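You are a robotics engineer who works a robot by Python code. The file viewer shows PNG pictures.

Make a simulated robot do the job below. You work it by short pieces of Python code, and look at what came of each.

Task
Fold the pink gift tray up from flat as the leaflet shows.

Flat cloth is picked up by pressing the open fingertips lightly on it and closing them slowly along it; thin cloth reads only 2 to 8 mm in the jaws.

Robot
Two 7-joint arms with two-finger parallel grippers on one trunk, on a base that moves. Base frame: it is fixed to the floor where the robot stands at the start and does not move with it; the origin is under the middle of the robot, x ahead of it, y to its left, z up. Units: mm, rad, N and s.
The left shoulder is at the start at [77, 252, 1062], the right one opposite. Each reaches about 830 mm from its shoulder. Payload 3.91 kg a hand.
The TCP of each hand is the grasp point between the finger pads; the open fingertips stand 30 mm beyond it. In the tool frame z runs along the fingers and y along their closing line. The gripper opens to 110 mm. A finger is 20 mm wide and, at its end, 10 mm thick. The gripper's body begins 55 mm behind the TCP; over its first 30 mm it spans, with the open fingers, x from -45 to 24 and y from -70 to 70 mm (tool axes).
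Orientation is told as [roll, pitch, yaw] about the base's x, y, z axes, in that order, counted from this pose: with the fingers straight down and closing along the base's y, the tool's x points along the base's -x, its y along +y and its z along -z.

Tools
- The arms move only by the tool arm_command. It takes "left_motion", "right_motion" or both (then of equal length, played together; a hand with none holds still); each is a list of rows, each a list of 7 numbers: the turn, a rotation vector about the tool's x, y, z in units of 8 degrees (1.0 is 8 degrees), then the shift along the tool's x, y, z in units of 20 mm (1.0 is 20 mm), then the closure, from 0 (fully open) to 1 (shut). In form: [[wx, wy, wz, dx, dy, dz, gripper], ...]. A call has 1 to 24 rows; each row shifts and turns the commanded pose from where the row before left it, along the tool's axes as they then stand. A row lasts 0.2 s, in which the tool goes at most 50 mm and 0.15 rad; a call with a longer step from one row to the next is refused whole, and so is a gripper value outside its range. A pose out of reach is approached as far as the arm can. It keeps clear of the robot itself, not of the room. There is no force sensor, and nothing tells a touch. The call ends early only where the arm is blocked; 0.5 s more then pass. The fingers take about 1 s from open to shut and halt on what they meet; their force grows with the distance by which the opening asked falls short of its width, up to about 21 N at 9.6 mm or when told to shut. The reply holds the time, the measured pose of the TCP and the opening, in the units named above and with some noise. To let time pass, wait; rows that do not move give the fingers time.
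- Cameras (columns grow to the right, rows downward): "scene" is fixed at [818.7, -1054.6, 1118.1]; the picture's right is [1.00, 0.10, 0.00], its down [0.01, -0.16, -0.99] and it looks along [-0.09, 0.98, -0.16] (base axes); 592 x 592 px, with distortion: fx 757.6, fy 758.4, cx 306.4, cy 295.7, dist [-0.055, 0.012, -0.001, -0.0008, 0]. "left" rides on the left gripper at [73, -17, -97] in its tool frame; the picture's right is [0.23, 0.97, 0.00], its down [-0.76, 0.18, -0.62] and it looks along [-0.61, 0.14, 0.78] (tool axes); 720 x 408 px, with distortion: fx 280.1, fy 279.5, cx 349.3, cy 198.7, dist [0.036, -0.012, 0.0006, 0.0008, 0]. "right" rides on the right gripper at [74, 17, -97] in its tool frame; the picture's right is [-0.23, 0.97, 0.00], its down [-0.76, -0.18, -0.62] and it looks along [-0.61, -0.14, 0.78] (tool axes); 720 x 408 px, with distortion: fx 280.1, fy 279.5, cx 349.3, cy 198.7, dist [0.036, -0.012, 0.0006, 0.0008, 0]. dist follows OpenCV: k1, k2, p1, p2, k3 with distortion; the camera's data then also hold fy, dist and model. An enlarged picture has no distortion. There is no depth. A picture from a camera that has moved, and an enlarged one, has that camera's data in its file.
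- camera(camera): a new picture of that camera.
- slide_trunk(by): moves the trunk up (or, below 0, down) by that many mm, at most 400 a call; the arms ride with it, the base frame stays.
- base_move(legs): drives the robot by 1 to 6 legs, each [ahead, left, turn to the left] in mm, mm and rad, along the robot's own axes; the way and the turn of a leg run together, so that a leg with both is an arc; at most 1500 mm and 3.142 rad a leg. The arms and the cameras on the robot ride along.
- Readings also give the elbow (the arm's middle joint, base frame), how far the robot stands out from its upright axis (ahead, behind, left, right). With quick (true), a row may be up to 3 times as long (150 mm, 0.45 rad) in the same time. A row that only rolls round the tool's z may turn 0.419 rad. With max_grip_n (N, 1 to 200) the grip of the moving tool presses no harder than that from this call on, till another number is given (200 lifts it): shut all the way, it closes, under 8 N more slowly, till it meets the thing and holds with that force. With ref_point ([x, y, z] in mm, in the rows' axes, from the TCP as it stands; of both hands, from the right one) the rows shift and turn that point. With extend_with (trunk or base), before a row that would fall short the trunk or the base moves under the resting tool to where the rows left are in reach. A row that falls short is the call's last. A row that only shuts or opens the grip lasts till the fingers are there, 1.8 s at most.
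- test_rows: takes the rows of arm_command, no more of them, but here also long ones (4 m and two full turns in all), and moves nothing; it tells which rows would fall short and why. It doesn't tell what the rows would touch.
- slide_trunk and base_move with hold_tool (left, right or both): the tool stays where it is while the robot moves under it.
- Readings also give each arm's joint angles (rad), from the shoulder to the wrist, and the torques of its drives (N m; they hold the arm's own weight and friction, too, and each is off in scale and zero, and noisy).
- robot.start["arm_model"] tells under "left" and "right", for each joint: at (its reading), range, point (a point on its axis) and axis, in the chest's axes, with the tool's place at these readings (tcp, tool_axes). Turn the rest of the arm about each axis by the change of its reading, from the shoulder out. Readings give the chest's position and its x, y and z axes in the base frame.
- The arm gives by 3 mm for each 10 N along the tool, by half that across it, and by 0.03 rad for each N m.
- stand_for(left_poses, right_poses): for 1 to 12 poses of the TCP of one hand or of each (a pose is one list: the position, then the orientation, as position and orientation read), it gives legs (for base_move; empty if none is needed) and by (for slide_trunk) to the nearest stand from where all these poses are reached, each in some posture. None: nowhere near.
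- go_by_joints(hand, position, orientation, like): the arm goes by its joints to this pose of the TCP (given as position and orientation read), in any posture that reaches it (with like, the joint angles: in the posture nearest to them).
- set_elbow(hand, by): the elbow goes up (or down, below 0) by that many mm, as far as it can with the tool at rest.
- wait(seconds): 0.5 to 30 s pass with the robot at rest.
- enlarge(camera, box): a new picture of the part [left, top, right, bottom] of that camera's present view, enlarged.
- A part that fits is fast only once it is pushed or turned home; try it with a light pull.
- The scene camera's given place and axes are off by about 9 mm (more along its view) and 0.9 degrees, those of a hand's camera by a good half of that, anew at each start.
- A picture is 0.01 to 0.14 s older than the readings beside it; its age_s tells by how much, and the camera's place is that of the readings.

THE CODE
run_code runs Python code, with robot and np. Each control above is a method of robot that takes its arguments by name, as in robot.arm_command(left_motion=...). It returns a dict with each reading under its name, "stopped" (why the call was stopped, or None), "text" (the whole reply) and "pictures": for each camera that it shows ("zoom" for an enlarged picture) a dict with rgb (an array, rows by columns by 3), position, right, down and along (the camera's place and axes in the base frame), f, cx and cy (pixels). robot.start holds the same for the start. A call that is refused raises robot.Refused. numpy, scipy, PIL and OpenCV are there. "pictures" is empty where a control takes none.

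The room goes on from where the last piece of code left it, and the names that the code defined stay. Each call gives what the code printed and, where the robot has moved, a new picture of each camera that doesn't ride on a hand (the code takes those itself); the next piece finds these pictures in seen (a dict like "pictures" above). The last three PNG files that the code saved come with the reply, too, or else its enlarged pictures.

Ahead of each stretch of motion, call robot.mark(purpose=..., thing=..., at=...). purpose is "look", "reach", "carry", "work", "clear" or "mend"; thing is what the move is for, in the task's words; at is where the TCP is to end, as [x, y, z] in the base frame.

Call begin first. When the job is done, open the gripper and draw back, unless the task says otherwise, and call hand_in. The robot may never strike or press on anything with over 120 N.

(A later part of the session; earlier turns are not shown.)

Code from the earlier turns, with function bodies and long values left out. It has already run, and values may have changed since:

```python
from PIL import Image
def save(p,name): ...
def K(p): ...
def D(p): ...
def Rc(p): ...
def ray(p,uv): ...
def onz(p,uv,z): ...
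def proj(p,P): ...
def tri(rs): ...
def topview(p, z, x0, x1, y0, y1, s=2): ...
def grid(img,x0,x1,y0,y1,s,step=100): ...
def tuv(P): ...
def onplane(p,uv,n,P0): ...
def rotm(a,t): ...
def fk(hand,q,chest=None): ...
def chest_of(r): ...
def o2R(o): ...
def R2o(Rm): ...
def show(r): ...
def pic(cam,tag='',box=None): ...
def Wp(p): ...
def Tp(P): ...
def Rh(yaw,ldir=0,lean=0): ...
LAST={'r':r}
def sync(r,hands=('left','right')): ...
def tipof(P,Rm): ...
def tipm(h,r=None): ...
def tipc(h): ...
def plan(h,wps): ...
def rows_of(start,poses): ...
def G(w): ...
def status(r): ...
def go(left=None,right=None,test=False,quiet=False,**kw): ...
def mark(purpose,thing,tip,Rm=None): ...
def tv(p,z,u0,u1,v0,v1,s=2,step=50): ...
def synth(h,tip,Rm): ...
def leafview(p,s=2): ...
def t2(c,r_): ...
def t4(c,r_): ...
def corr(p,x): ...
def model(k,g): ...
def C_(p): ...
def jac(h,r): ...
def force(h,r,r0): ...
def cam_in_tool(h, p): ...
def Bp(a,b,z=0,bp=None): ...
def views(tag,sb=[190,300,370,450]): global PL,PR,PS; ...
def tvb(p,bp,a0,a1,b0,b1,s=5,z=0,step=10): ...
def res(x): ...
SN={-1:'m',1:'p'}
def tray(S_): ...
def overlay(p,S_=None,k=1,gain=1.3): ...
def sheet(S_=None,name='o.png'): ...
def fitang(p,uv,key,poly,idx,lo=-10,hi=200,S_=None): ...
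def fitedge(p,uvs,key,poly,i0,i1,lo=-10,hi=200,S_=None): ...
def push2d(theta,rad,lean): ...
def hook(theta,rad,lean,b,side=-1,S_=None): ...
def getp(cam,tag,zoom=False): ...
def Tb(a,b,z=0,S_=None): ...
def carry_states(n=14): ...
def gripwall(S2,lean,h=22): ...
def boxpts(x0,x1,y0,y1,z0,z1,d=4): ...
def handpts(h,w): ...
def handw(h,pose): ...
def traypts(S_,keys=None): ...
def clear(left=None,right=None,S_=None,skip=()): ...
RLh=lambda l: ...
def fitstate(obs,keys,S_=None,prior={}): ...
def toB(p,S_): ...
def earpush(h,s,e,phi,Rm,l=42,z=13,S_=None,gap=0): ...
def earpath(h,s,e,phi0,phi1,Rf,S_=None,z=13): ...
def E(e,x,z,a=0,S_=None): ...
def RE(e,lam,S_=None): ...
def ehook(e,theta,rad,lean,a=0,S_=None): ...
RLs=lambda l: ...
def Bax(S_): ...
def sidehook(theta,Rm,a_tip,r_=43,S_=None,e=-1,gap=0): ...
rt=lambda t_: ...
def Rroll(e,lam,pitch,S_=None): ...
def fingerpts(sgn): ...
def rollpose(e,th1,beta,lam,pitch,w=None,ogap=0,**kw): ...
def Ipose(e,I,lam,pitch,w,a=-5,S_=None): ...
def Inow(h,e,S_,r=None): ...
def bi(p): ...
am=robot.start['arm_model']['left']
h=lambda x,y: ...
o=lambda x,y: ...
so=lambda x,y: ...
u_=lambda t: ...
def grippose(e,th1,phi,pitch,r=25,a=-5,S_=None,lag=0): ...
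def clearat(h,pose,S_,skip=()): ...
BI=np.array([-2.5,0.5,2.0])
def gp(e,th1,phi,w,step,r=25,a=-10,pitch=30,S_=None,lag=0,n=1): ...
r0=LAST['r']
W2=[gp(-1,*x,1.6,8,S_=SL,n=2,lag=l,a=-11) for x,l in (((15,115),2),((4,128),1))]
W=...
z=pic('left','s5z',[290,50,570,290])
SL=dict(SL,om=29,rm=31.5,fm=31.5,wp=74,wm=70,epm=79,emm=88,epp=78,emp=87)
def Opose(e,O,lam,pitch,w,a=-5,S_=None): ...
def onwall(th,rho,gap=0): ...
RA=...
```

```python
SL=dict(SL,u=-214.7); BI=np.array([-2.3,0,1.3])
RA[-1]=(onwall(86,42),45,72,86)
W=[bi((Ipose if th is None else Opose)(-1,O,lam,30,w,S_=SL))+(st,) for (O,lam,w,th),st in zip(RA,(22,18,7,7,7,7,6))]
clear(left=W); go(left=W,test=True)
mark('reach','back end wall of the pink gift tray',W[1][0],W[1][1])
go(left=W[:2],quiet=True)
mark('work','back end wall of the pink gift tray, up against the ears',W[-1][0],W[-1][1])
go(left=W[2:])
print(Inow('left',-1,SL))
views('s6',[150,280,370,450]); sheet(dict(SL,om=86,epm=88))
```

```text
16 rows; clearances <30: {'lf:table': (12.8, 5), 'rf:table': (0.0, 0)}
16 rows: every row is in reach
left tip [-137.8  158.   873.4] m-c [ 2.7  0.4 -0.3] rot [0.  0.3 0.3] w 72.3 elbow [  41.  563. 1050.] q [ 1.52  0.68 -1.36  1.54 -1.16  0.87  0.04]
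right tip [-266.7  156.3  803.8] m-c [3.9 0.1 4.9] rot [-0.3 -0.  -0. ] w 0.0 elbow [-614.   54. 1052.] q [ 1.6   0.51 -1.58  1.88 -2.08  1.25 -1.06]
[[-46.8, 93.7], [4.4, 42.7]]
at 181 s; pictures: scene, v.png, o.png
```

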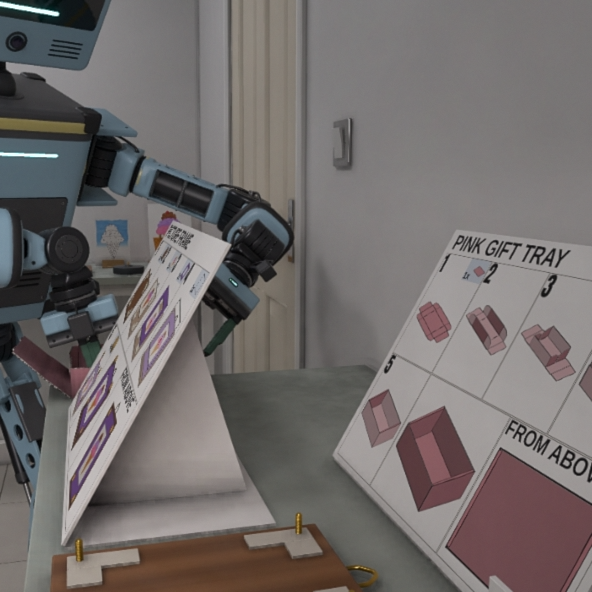

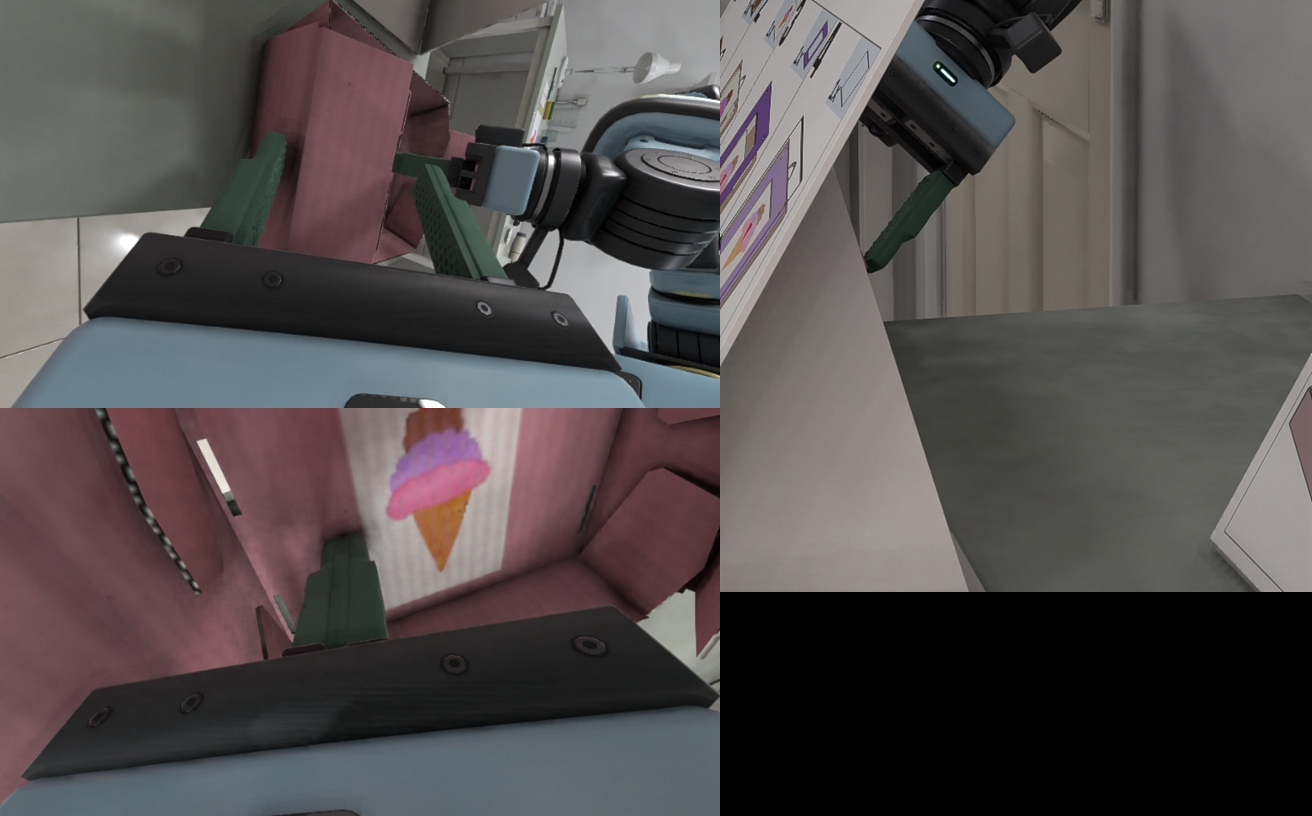

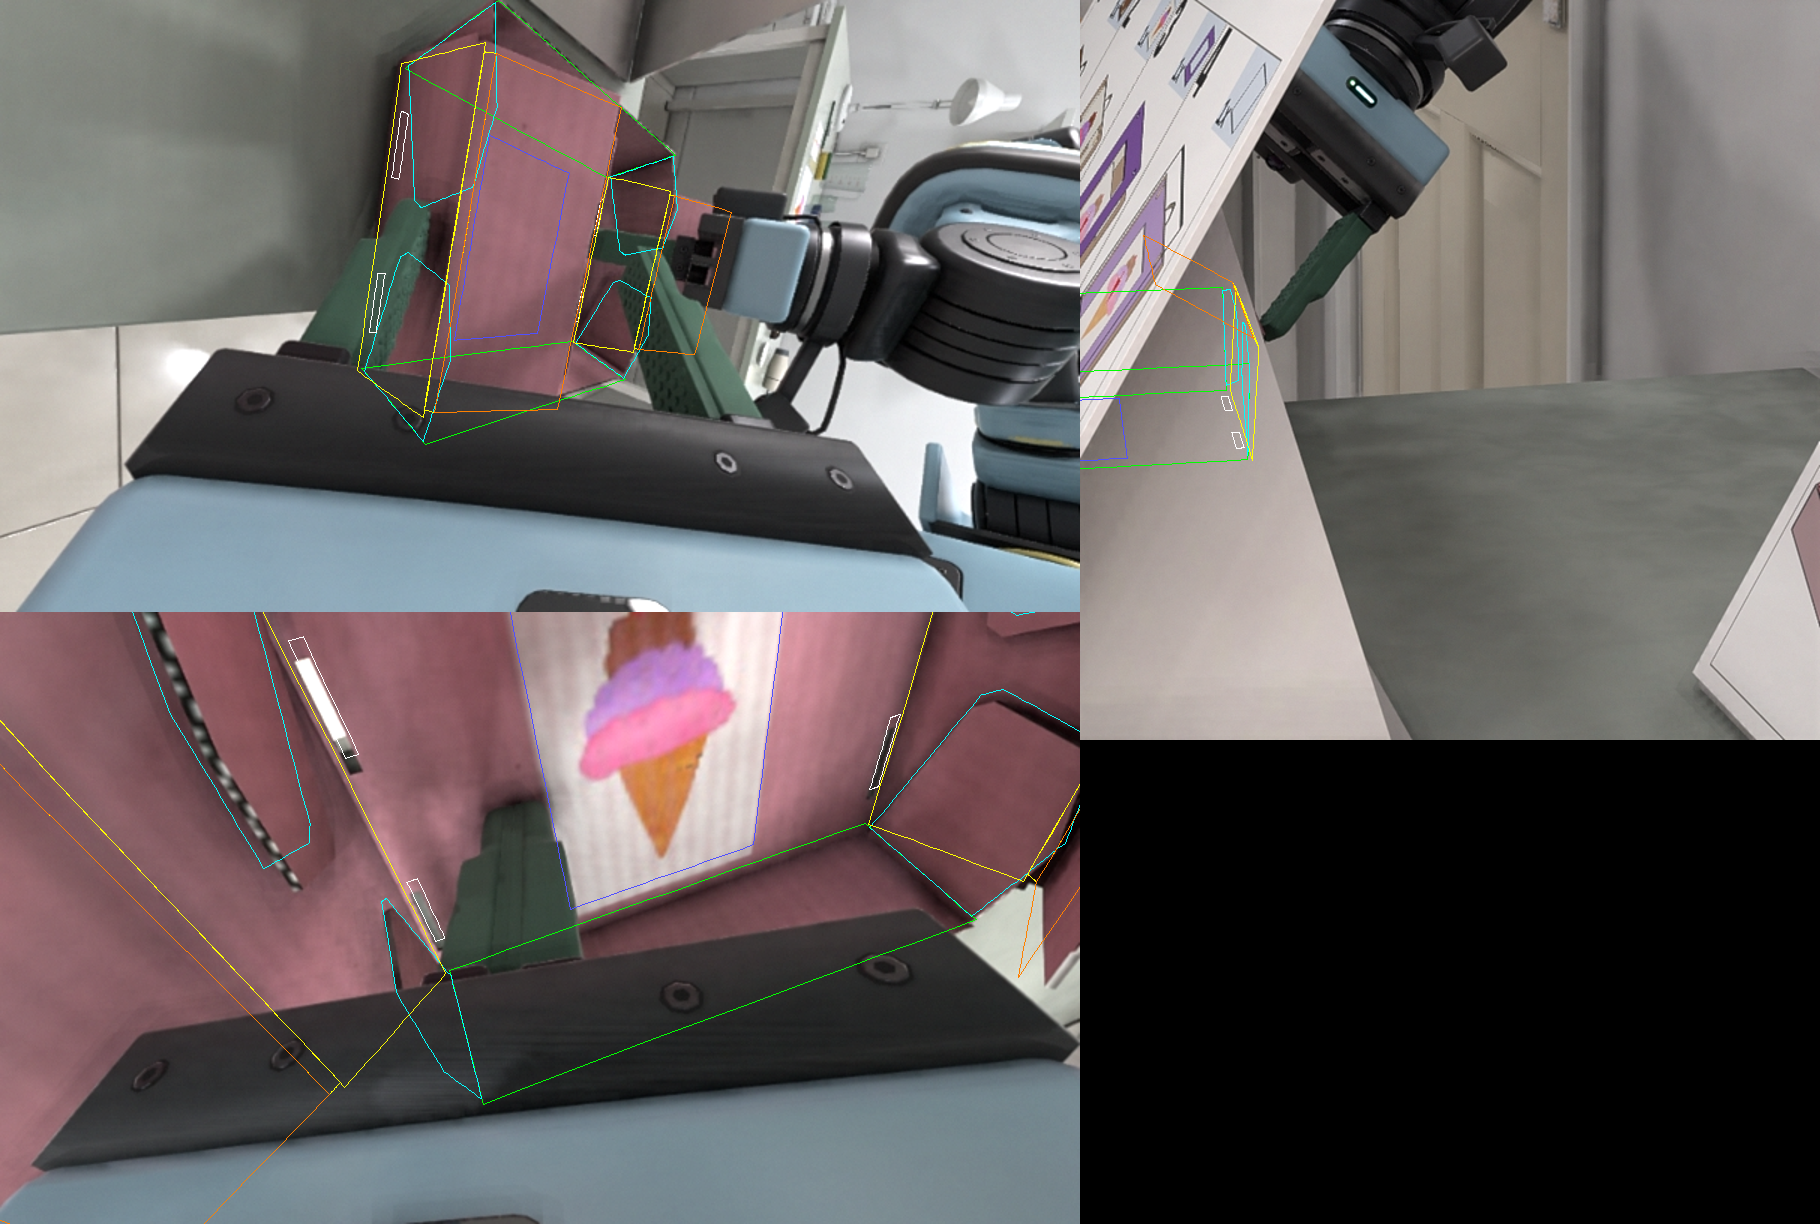

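```python
l=lambda x,y:np.array([x,y])/1.5-0.17
S=fitstate([(PL,l(475,35),('om',3)),(PL,l(618,96),('fm',3)),(PL,l(398,64),('om',0)),(PR,o(1047,985),('fm',3))],['om','fm'],SL)
RL=[(89,60,45,43),(89.5,76,43,42),(89.5,90,38,39),(89.5,105,30,36),(89.5,120,22,34),(89.5,135,15,33),(89.5,150,8,32),(89.5,163,3,32),(90,172,0,32)]
for th,be,lam,r2 in RL:
    p=rollpose(-1,th,be,lam,30,None,r2=r2,S_=SL); print(th,be,lam,p[3],end=' '); clearat('left',p,dict(SL,om=th,rm=be/2,fm=be/2,wm=80,wp=80,epm=90,emm=90),skip=('emp','epp','op','rp','fp','floor'))
```

```text
{'om': 82.4, 'fm': 31.1} res [ 1.9  1.2  2.1  3.5  1.9 -0.5  1.3 -5.6]
89 60 45 {'w': 55.4, 'I': [-37.5, 79.0], 'O': [1.7, 39.8], 'og': 0.0} 1 rows; clearances <30: {'lf:emm': (9.2, 0), 'lf:epm': (7.6, 0), 'lf:om': (1.6, 0), 'lf:rm': (9.7, 0), 'lf:fm': (1.2, 0), 'rf:table': (0.0, 0)}
89.5 76 43 {'w': 59.8, 'I': [-42.5, 67.1], 'O': [1.2, 26.3], 'og': -0.0} 1 rows; clearances <30: {'lf:table': (21.0, 0), 'lf:emm': (7.6, 0), 'lf:epm': (5.3, 0), 'lf:om': (1.4, 0), 'lf:rm': (18.4, 0), 'lf:fm': (1.2, 0), 'rf:table': (0.0, 0)}
89.5 90 38 {'w': 54.2, 'I': [-41.5, 56.6], 'O': [1.2, 23.3], 'og': 0.0} 1 rows; clearances <30: {'lf:table': (18.8, 0), 'lf:emm': (6.9, 0), 'lf:epm': (4.8, 0), 'lf:om': (1.4, 0), 'lf:rm': (18.4, 0), 'lf:fm': (1.0, 0), 'rf:table': (0.0, 0)}
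89.5 105 30 {'w': 45.2, 'I': [-38.0, 46.8], 'O': [1.2, 24.2], 'og': -0.0} 1 rows; clearances <30: {'lf:table': (20.6, 0), 'lf:emm': (6.8, 0), 'lf:epm': (5.2, 0), 'lf:om': (1.6, 0), 'lf:rm': (15.1, 0), 'lf:fm': (1.4, 0), 'rf:table': (0.0, 0)}
89.5 120 22 {'w': 37.2, 'I': [-33.2, 38.6], 'O': [1.2, 24.6], 'og': 0.0} 1 rows; clearances <30: {'lf:table': (22.3, 0), 'lf:emm': (6.2, 0), 'lf:epm': (5.3, 0), 'lf:om': (1.7, 0), 'lf:rm': (11.5, 0), 'lf:fm': (1.5, 0), 'rf:table': (0.0, 0)}
89.5 135 15 {'w': 30.0, 'I': [-27.6, 31.5], 'O': [1.3, 23.8], 'og': 0.1} 1 rows; clearances <30: {'lf:table': (22.8, 0), 'lf:emm': (5.1, 0), 'lf:epm': (4.8, 0), 'lf:om': (1.4, 0), 'lf:rm': (8.3, 0), 'lf:fm': (1.3, 0), 'rf:table': (0.0, 0)}
89.5 150 8 {'w': 22.2, 'I': [-20.7, 26.4], 'O': [1.3, 23.3], 'og': 0.1} 1 rows; clearances <30: {'lf:table': (23.5, 0), 'lf:emm': (4.2, 0), 'lf:epm': (4.2, 0), 'lf:om': (1.4, 0), 'lf:rm': (4.9, 0), 'lf:fm': (1.3, 0), 'rf:table': (0.0, 0)}
89.5 163 3 {'w': 15.6, 'I': [-14.3, 22.7], 'O': [1.3, 21.9], 'og': 0.1} 1 rows; clearances <30: {'lf:table': (23.0, 0), 'lf:emm': (3.9, 0), 'lf:epm': (3.9, 0), 'lf:om': (1.5, 0), 'lf:rm': (2.9, 0), 'lf:fm': (1.4, 0), 'rf:table': (0.0, 0)}
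90 172 0 {'w': 10.6, 'I': [-9.6, 21.0], 'O': [1.0, 21.0], 'og': -0.0} 1 rows; clearances <30: {'lf:table': (22.6, 0), 'lf:emm': (2.7, 0), 'lf:epm': (2.7, 0), 'lf:om': (0.7, 0), 'lf:rm': (1.5, 0), 'lf:fm': (1.1, 0), 'rf:table': (0.0, 0)}
at 181 s; pictures: none, as the robot has not moved
```

```python
def rp(e,x,S_,step=7,a=-5,pitch=30,**k):
    th,be,lam,r2=x; p=rollpose(e,th,be,lam,pitch,None,r2=r2,S_=S_,a=a,**k); return (p[0]+BI,p[1],p[2],step,2)
W=[rp(-1,x,SL) for x in RL[:4]]
r0=LAST['r']
mark('work','rim and inner flap of the back end wall, over the ears',W[-1][0],W[-1][1])
go(left=W)
print(Inow('left',-1,SL),force('left',LAST['r'],r0))
views('s7',[150,280,370,450]); sheet(dict(SL,om=87,epm=90,emm=90,rm=52,fm=52,wm=80,wp=80))
```

```text
left tip [-138.1  156.8  853.7] m-c [ 0.2 -0.7 10.9] rot [-1.3  0.7  0.1] w 50.4 elbow [  42.  557. 1067.] q [ 1.6   0.68 -1.48  1.64 -1.46  0.78  0.22]
right tip [-266.7  156.4  803.9] m-c [3.9 0.3 5. ] rot [-0.5 -0.1  0.1] w 0.0 elbow [-614.   54. 1052.] q [ 1.6   0.51 -1.58  1.88 -2.08  1.25 -1.06]
[[-42.1, 60.7], [1.1, 34.7]] [  3.7  -5.1 -18.1]
at 183 s; pictures: scene, v.png, o.png
```

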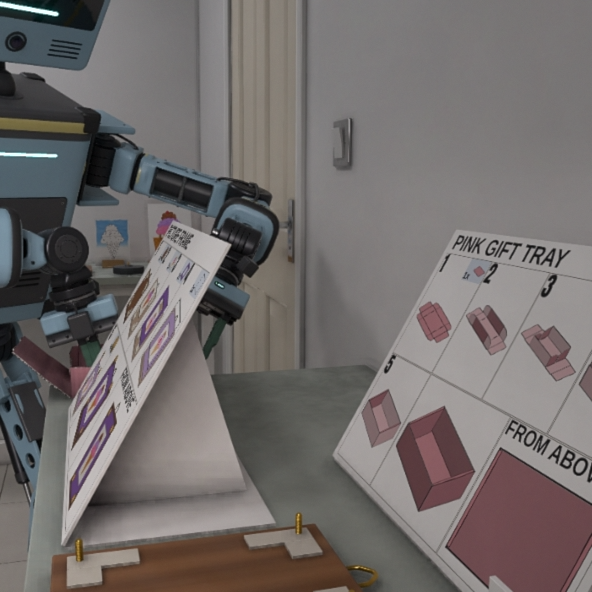

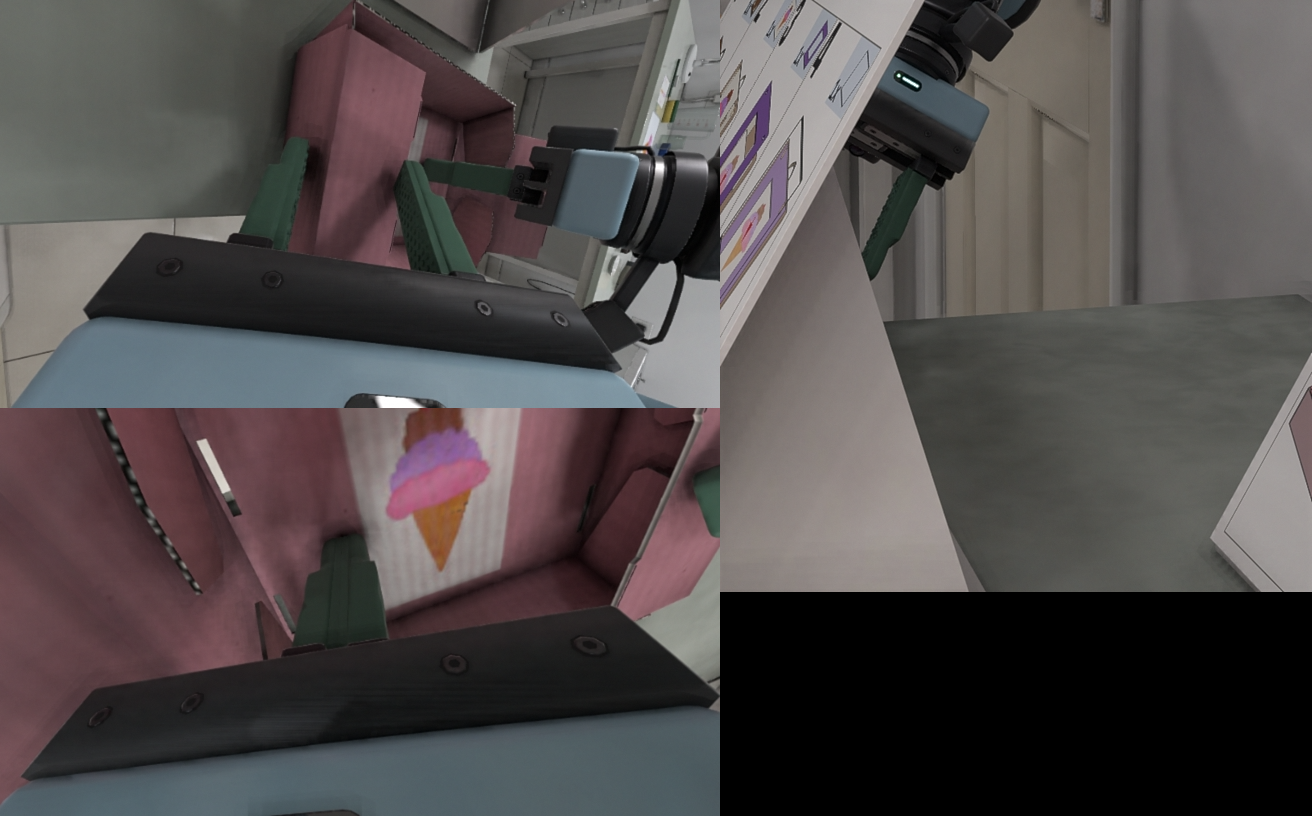

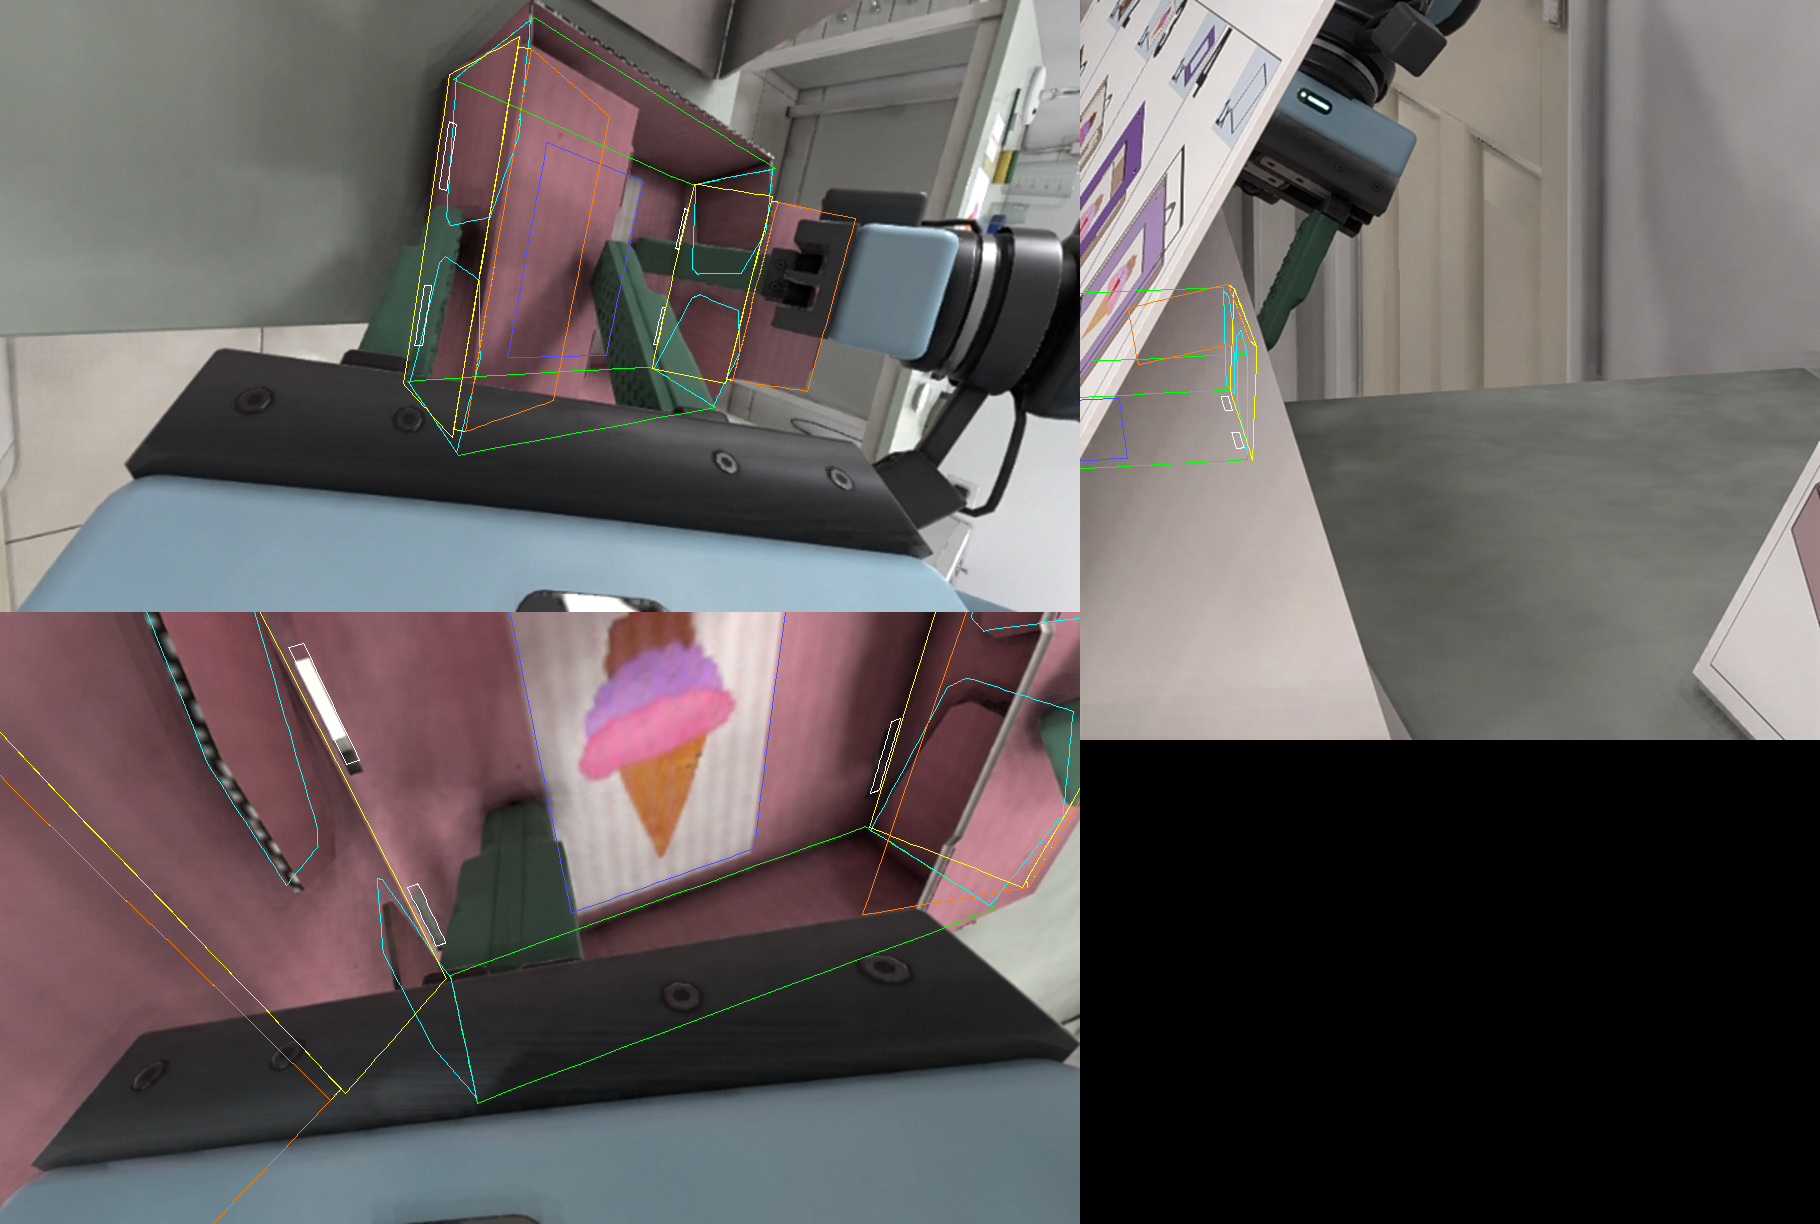

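```python
W=[bi(Ipose(-1,(-42,57.5),30,30,50,S_=SL))+(6,)]
mark('mend','back flap stopped on the ears: ease the pressure',W[-1][0],W[-1][1])
go(left=W)
print(Inow('left',-1,SL),force('left',LAST['r'],r0))
views('s8',[0,290,160,450]); 
S=dict(SL,om=86,epm=90,emm=92,rm=43,fm=43,wm=70,wp=74); sheet(S)
def earpt(S_,s,e,l):
    pg=tray(S_)['e'+SN[s]+SN[e]]; t=(61.5-l)/24.5; q=toB(pg[3]+(pg[4]-pg[3])*t,S_); return np.array([q[0],e*q[1]-95,q[2]+1])
print(earpt(S,-1,1,50),earpt(S,1,1,50))
def Rear(S_,dy=0,lean=0): return Rh(S_['ang']-90+dy,S_['ang']+90,lean)
WR=[(Tb(-10,56,30,SL),None,None,25),(Tb(-6,70,72,SL),Rh(SL['ang']-150,SL['ang']+90,10),G(15),25),(E(1,4,68,-1.5,SL),Rear(SL,0,3),G(42),15)]
clear(right=WR,S_=S); go(right=WR,test=True)
```

```text
left tip [-137.2  157.8  852.3] m-c [3.1 0.2 0.1] rot [-0.   0.4  0.1] w 49.9 elbow [  43.  556. 1066.] q [ 1.61  0.68 -1.5   1.66 -1.49  0.79  0.26]
right tip [-266.6  156.4  803.9] m-c [4.  0.2 5. ] rot [-0.3  0.   0.1] w 0.0 elbow [-609.   53. 1053.] q [ 1.6   0.51 -1.58  1.88 -2.08  1.25 -1.05]
[[-41.2, 58.8], [2.0, 33.8]] [-0.1 -2.4 -1.2]
[-32.88564768   0.61679781  55.83317935] [30.05528101  8.39558454 53.12587972]
16 rows; clearances <30: {'lf:floor': (29.8, 0), 'lf:emm': (8.4, 0), 'lf:epm': (7.0, 0), 'lf:om': (0.5, 0), 'lf:rm': (5.2, 0), 'lf:fm': (0.6, 0), 'rf:table': (13.2, 0), 'rf:floor': (11.6, 0), 'rf:emp': (12.3, 15), 'rf:epp': (14.5, 15)}
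16 rows: every row is in reach
at 184 s; pictures: scene, v.png, o.png
```

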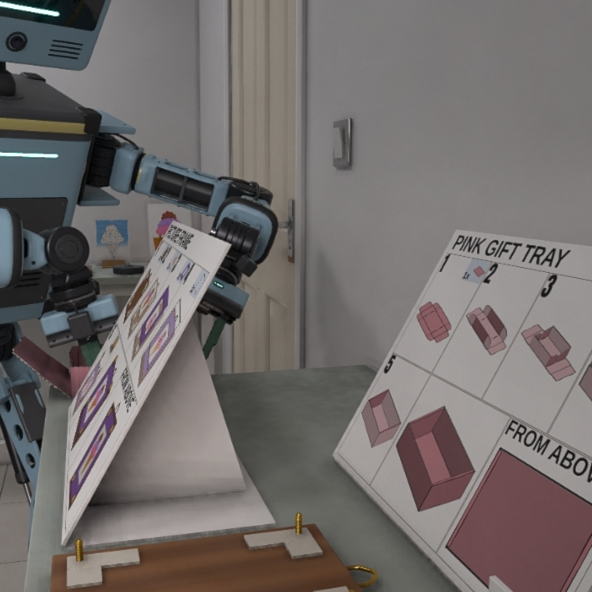

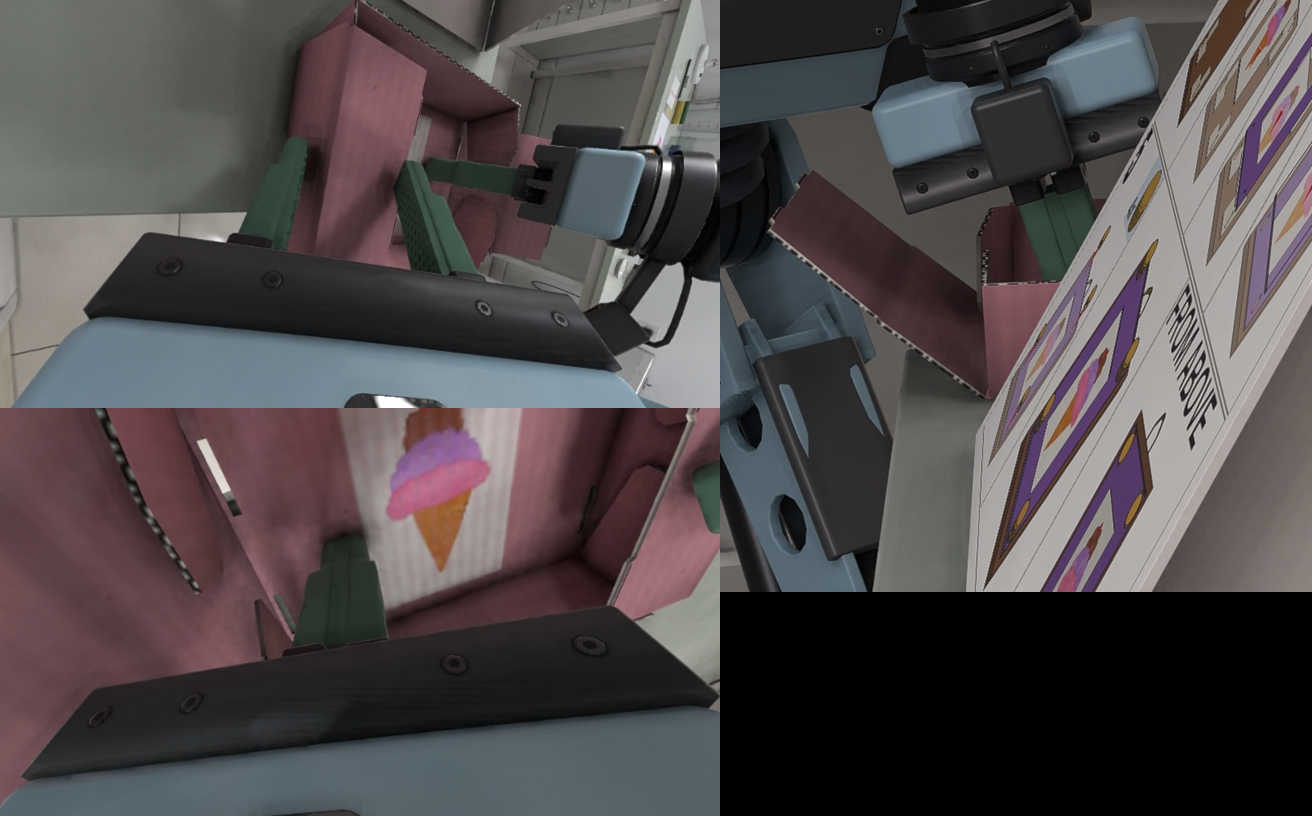

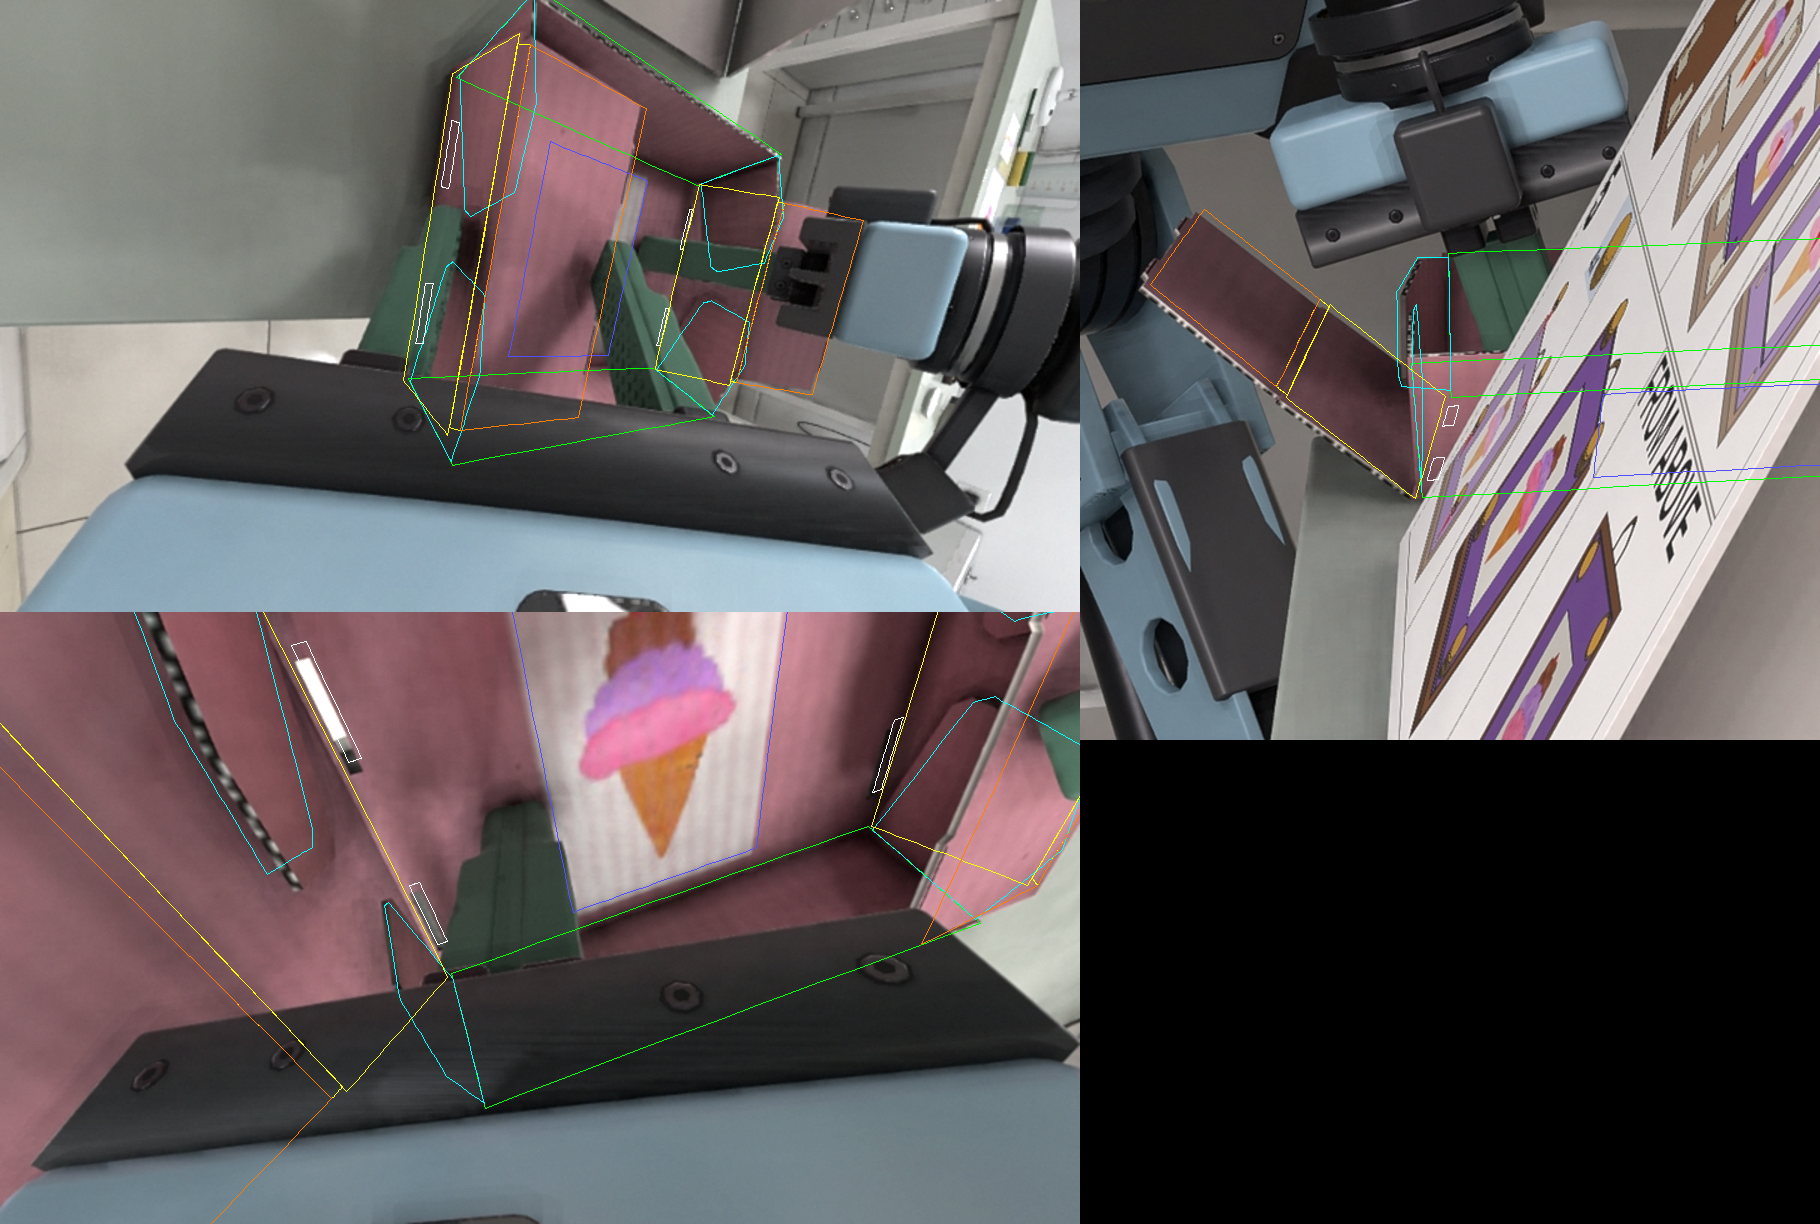

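```python
SL=dict(S)
WR=[(Tb(-10,56,30,SL),None,None,25),(Tb(-6,70,72,SL),Rh(SL['ang']-150,SL['ang']+90,10),G(15),25),(E(1,4,66,-1.5,SL)+[-1.5,0,0],Rear(SL,0,3),G(42),15)]
mark('reach','front ears, to bring the side walls upright',WR[-1][0],WR[-1][1])
go(right=WR)
views('s9',[0,290,160,450]); sheet(SL)
```

```text
left tip [-137.1  157.4  852. ] m-c [ 3.2 -0.2 -0.2] rot [-0.2  0.4  0.1] w 50.0 elbow [  43.  558. 1066.] q [ 1.61  0.68 -1.49  1.66 -1.49  0.79  0.26]
right tip [-314.2  171.7  865.8] m-c [ 0.9 -0.1 -1.8] rot [ 0.2  0.4 -0.2] w 41.5 elbow [-600.   38. 1125.] q [ 1.86  0.5  -1.68  1.98 -1.77  1.42 -2.53]
at 188 s; pictures: scene, v.png, o.png
```

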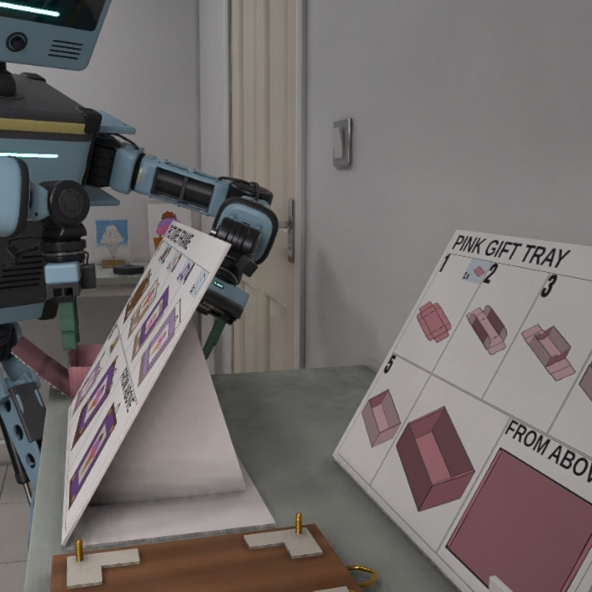

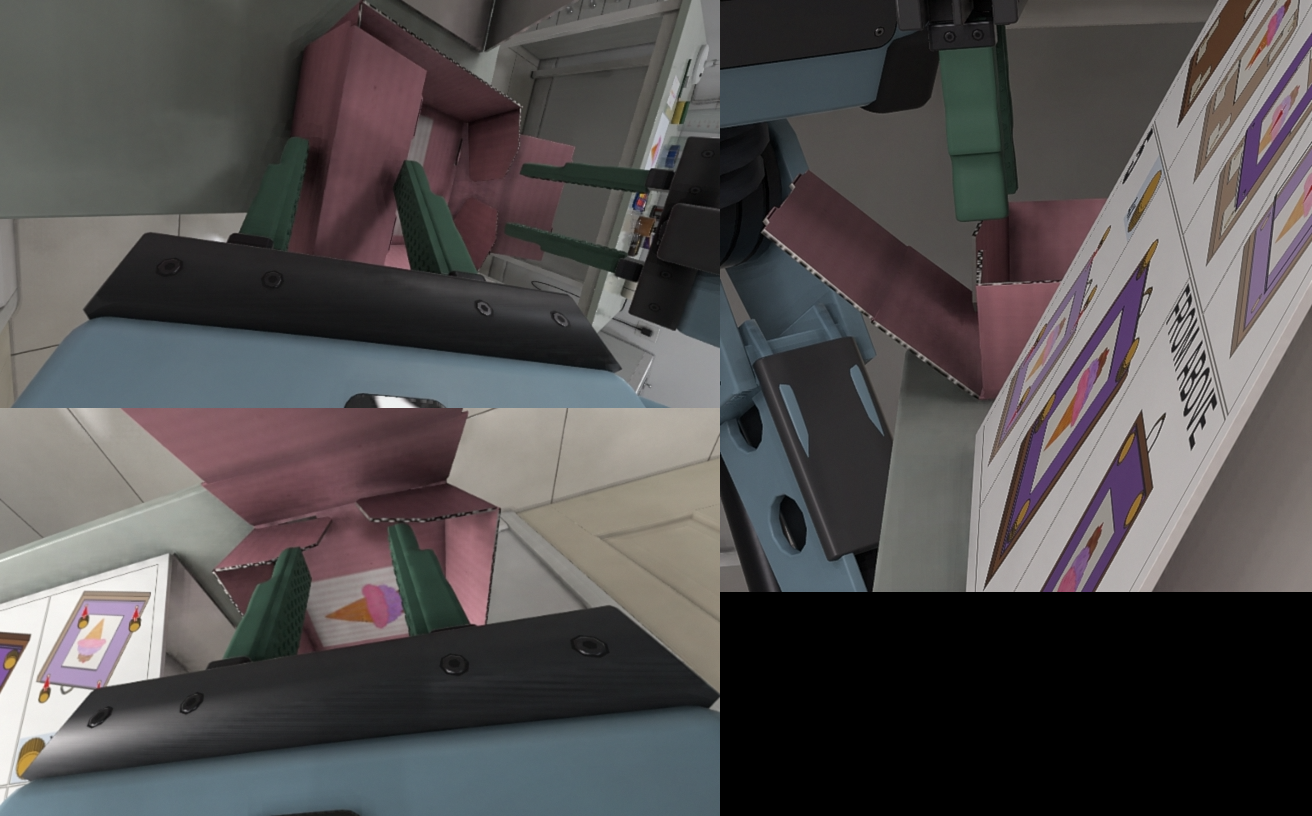

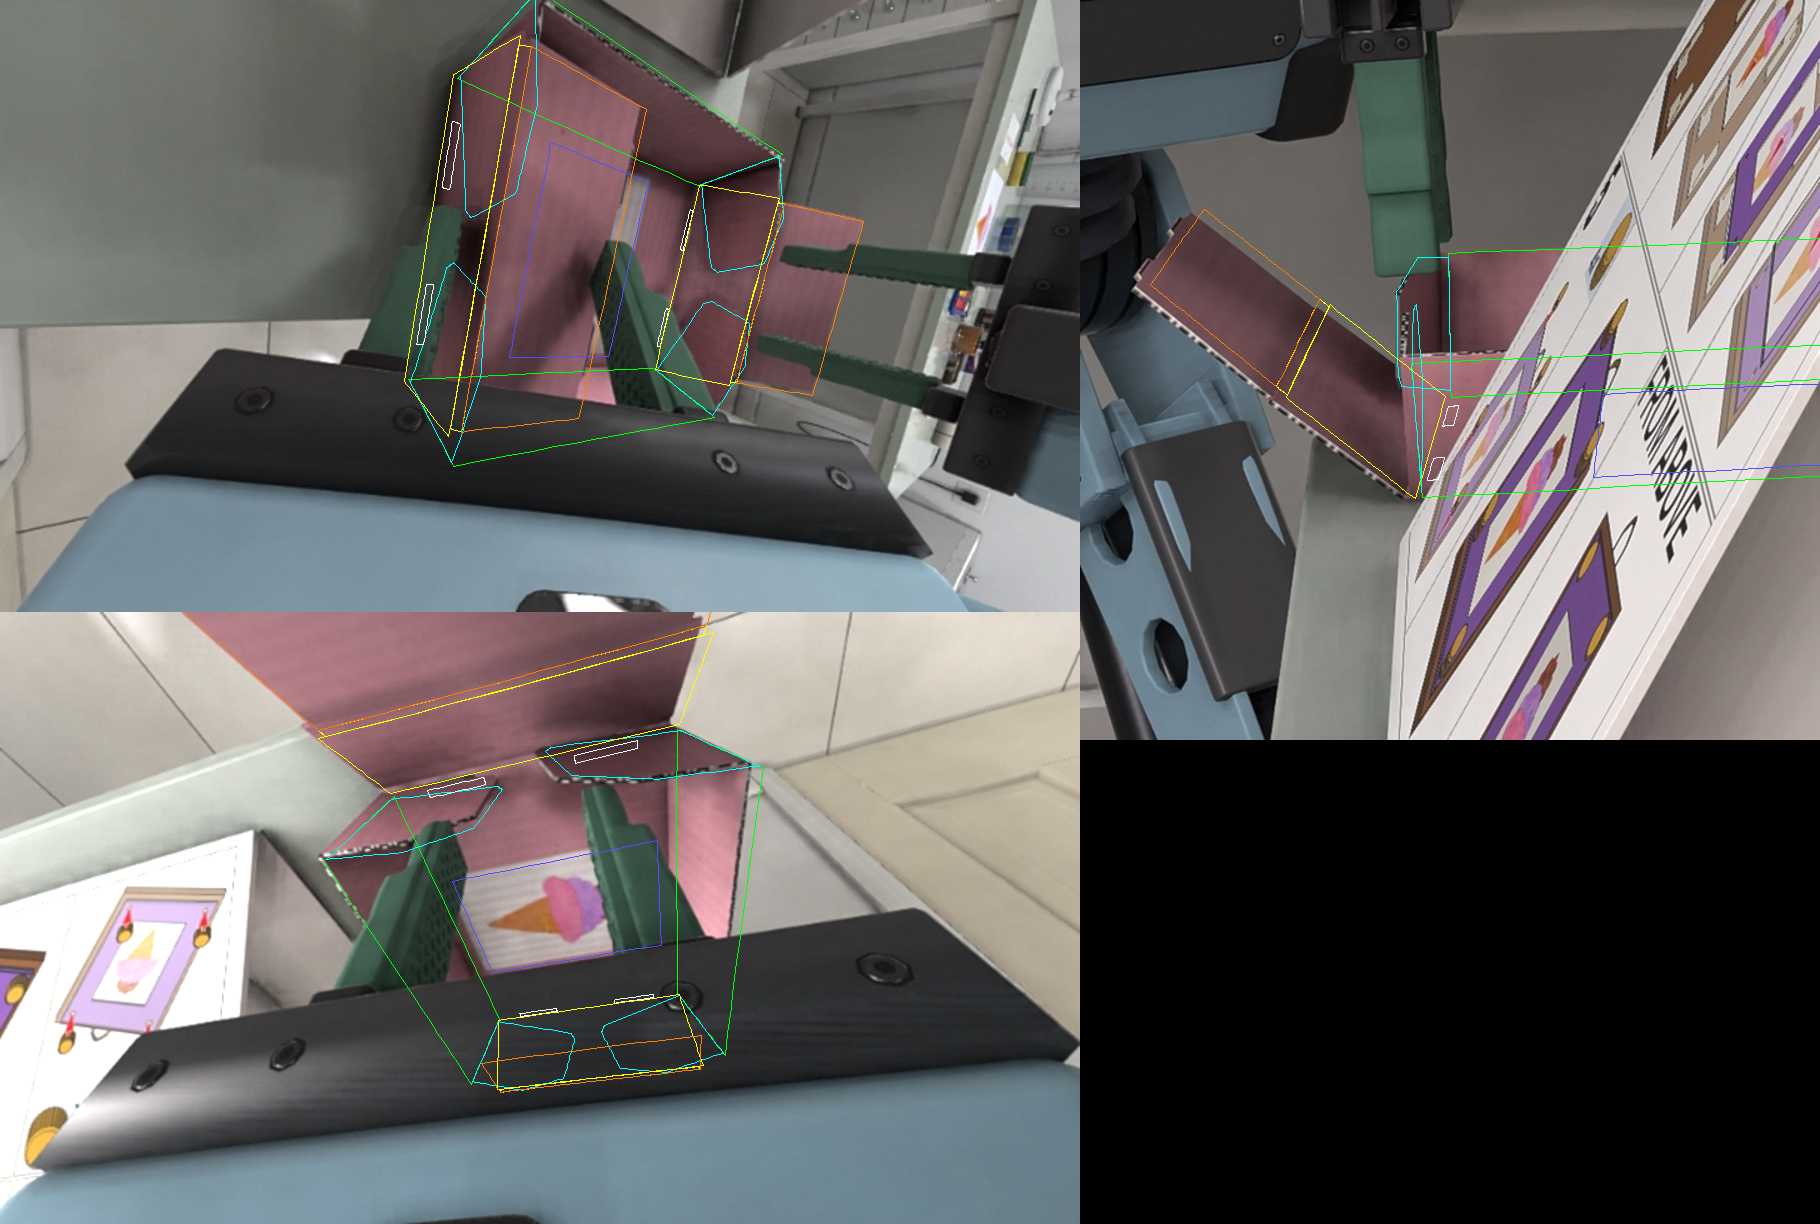

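```python
def zoom(cam,tag,box,k=2,name='z2.png',gain=1.3):
    z=pic(cam,tag,box); Image.fromarray(np.clip(z['rgb']*gain,0,255).astype(np.uint8)).resize((int(z['rgb'].shape[1]*k),int(z['rgb'].shape[0]*k)),Image.BICUBIC).save(name); return z
zr=zoom('right','s9r',[195,50,525,250]); zl=zoom('left','s9l',[270,0,600,290],name='z1.png')
```

```text
at 188 s; pictures: z2.png, z1.png
```

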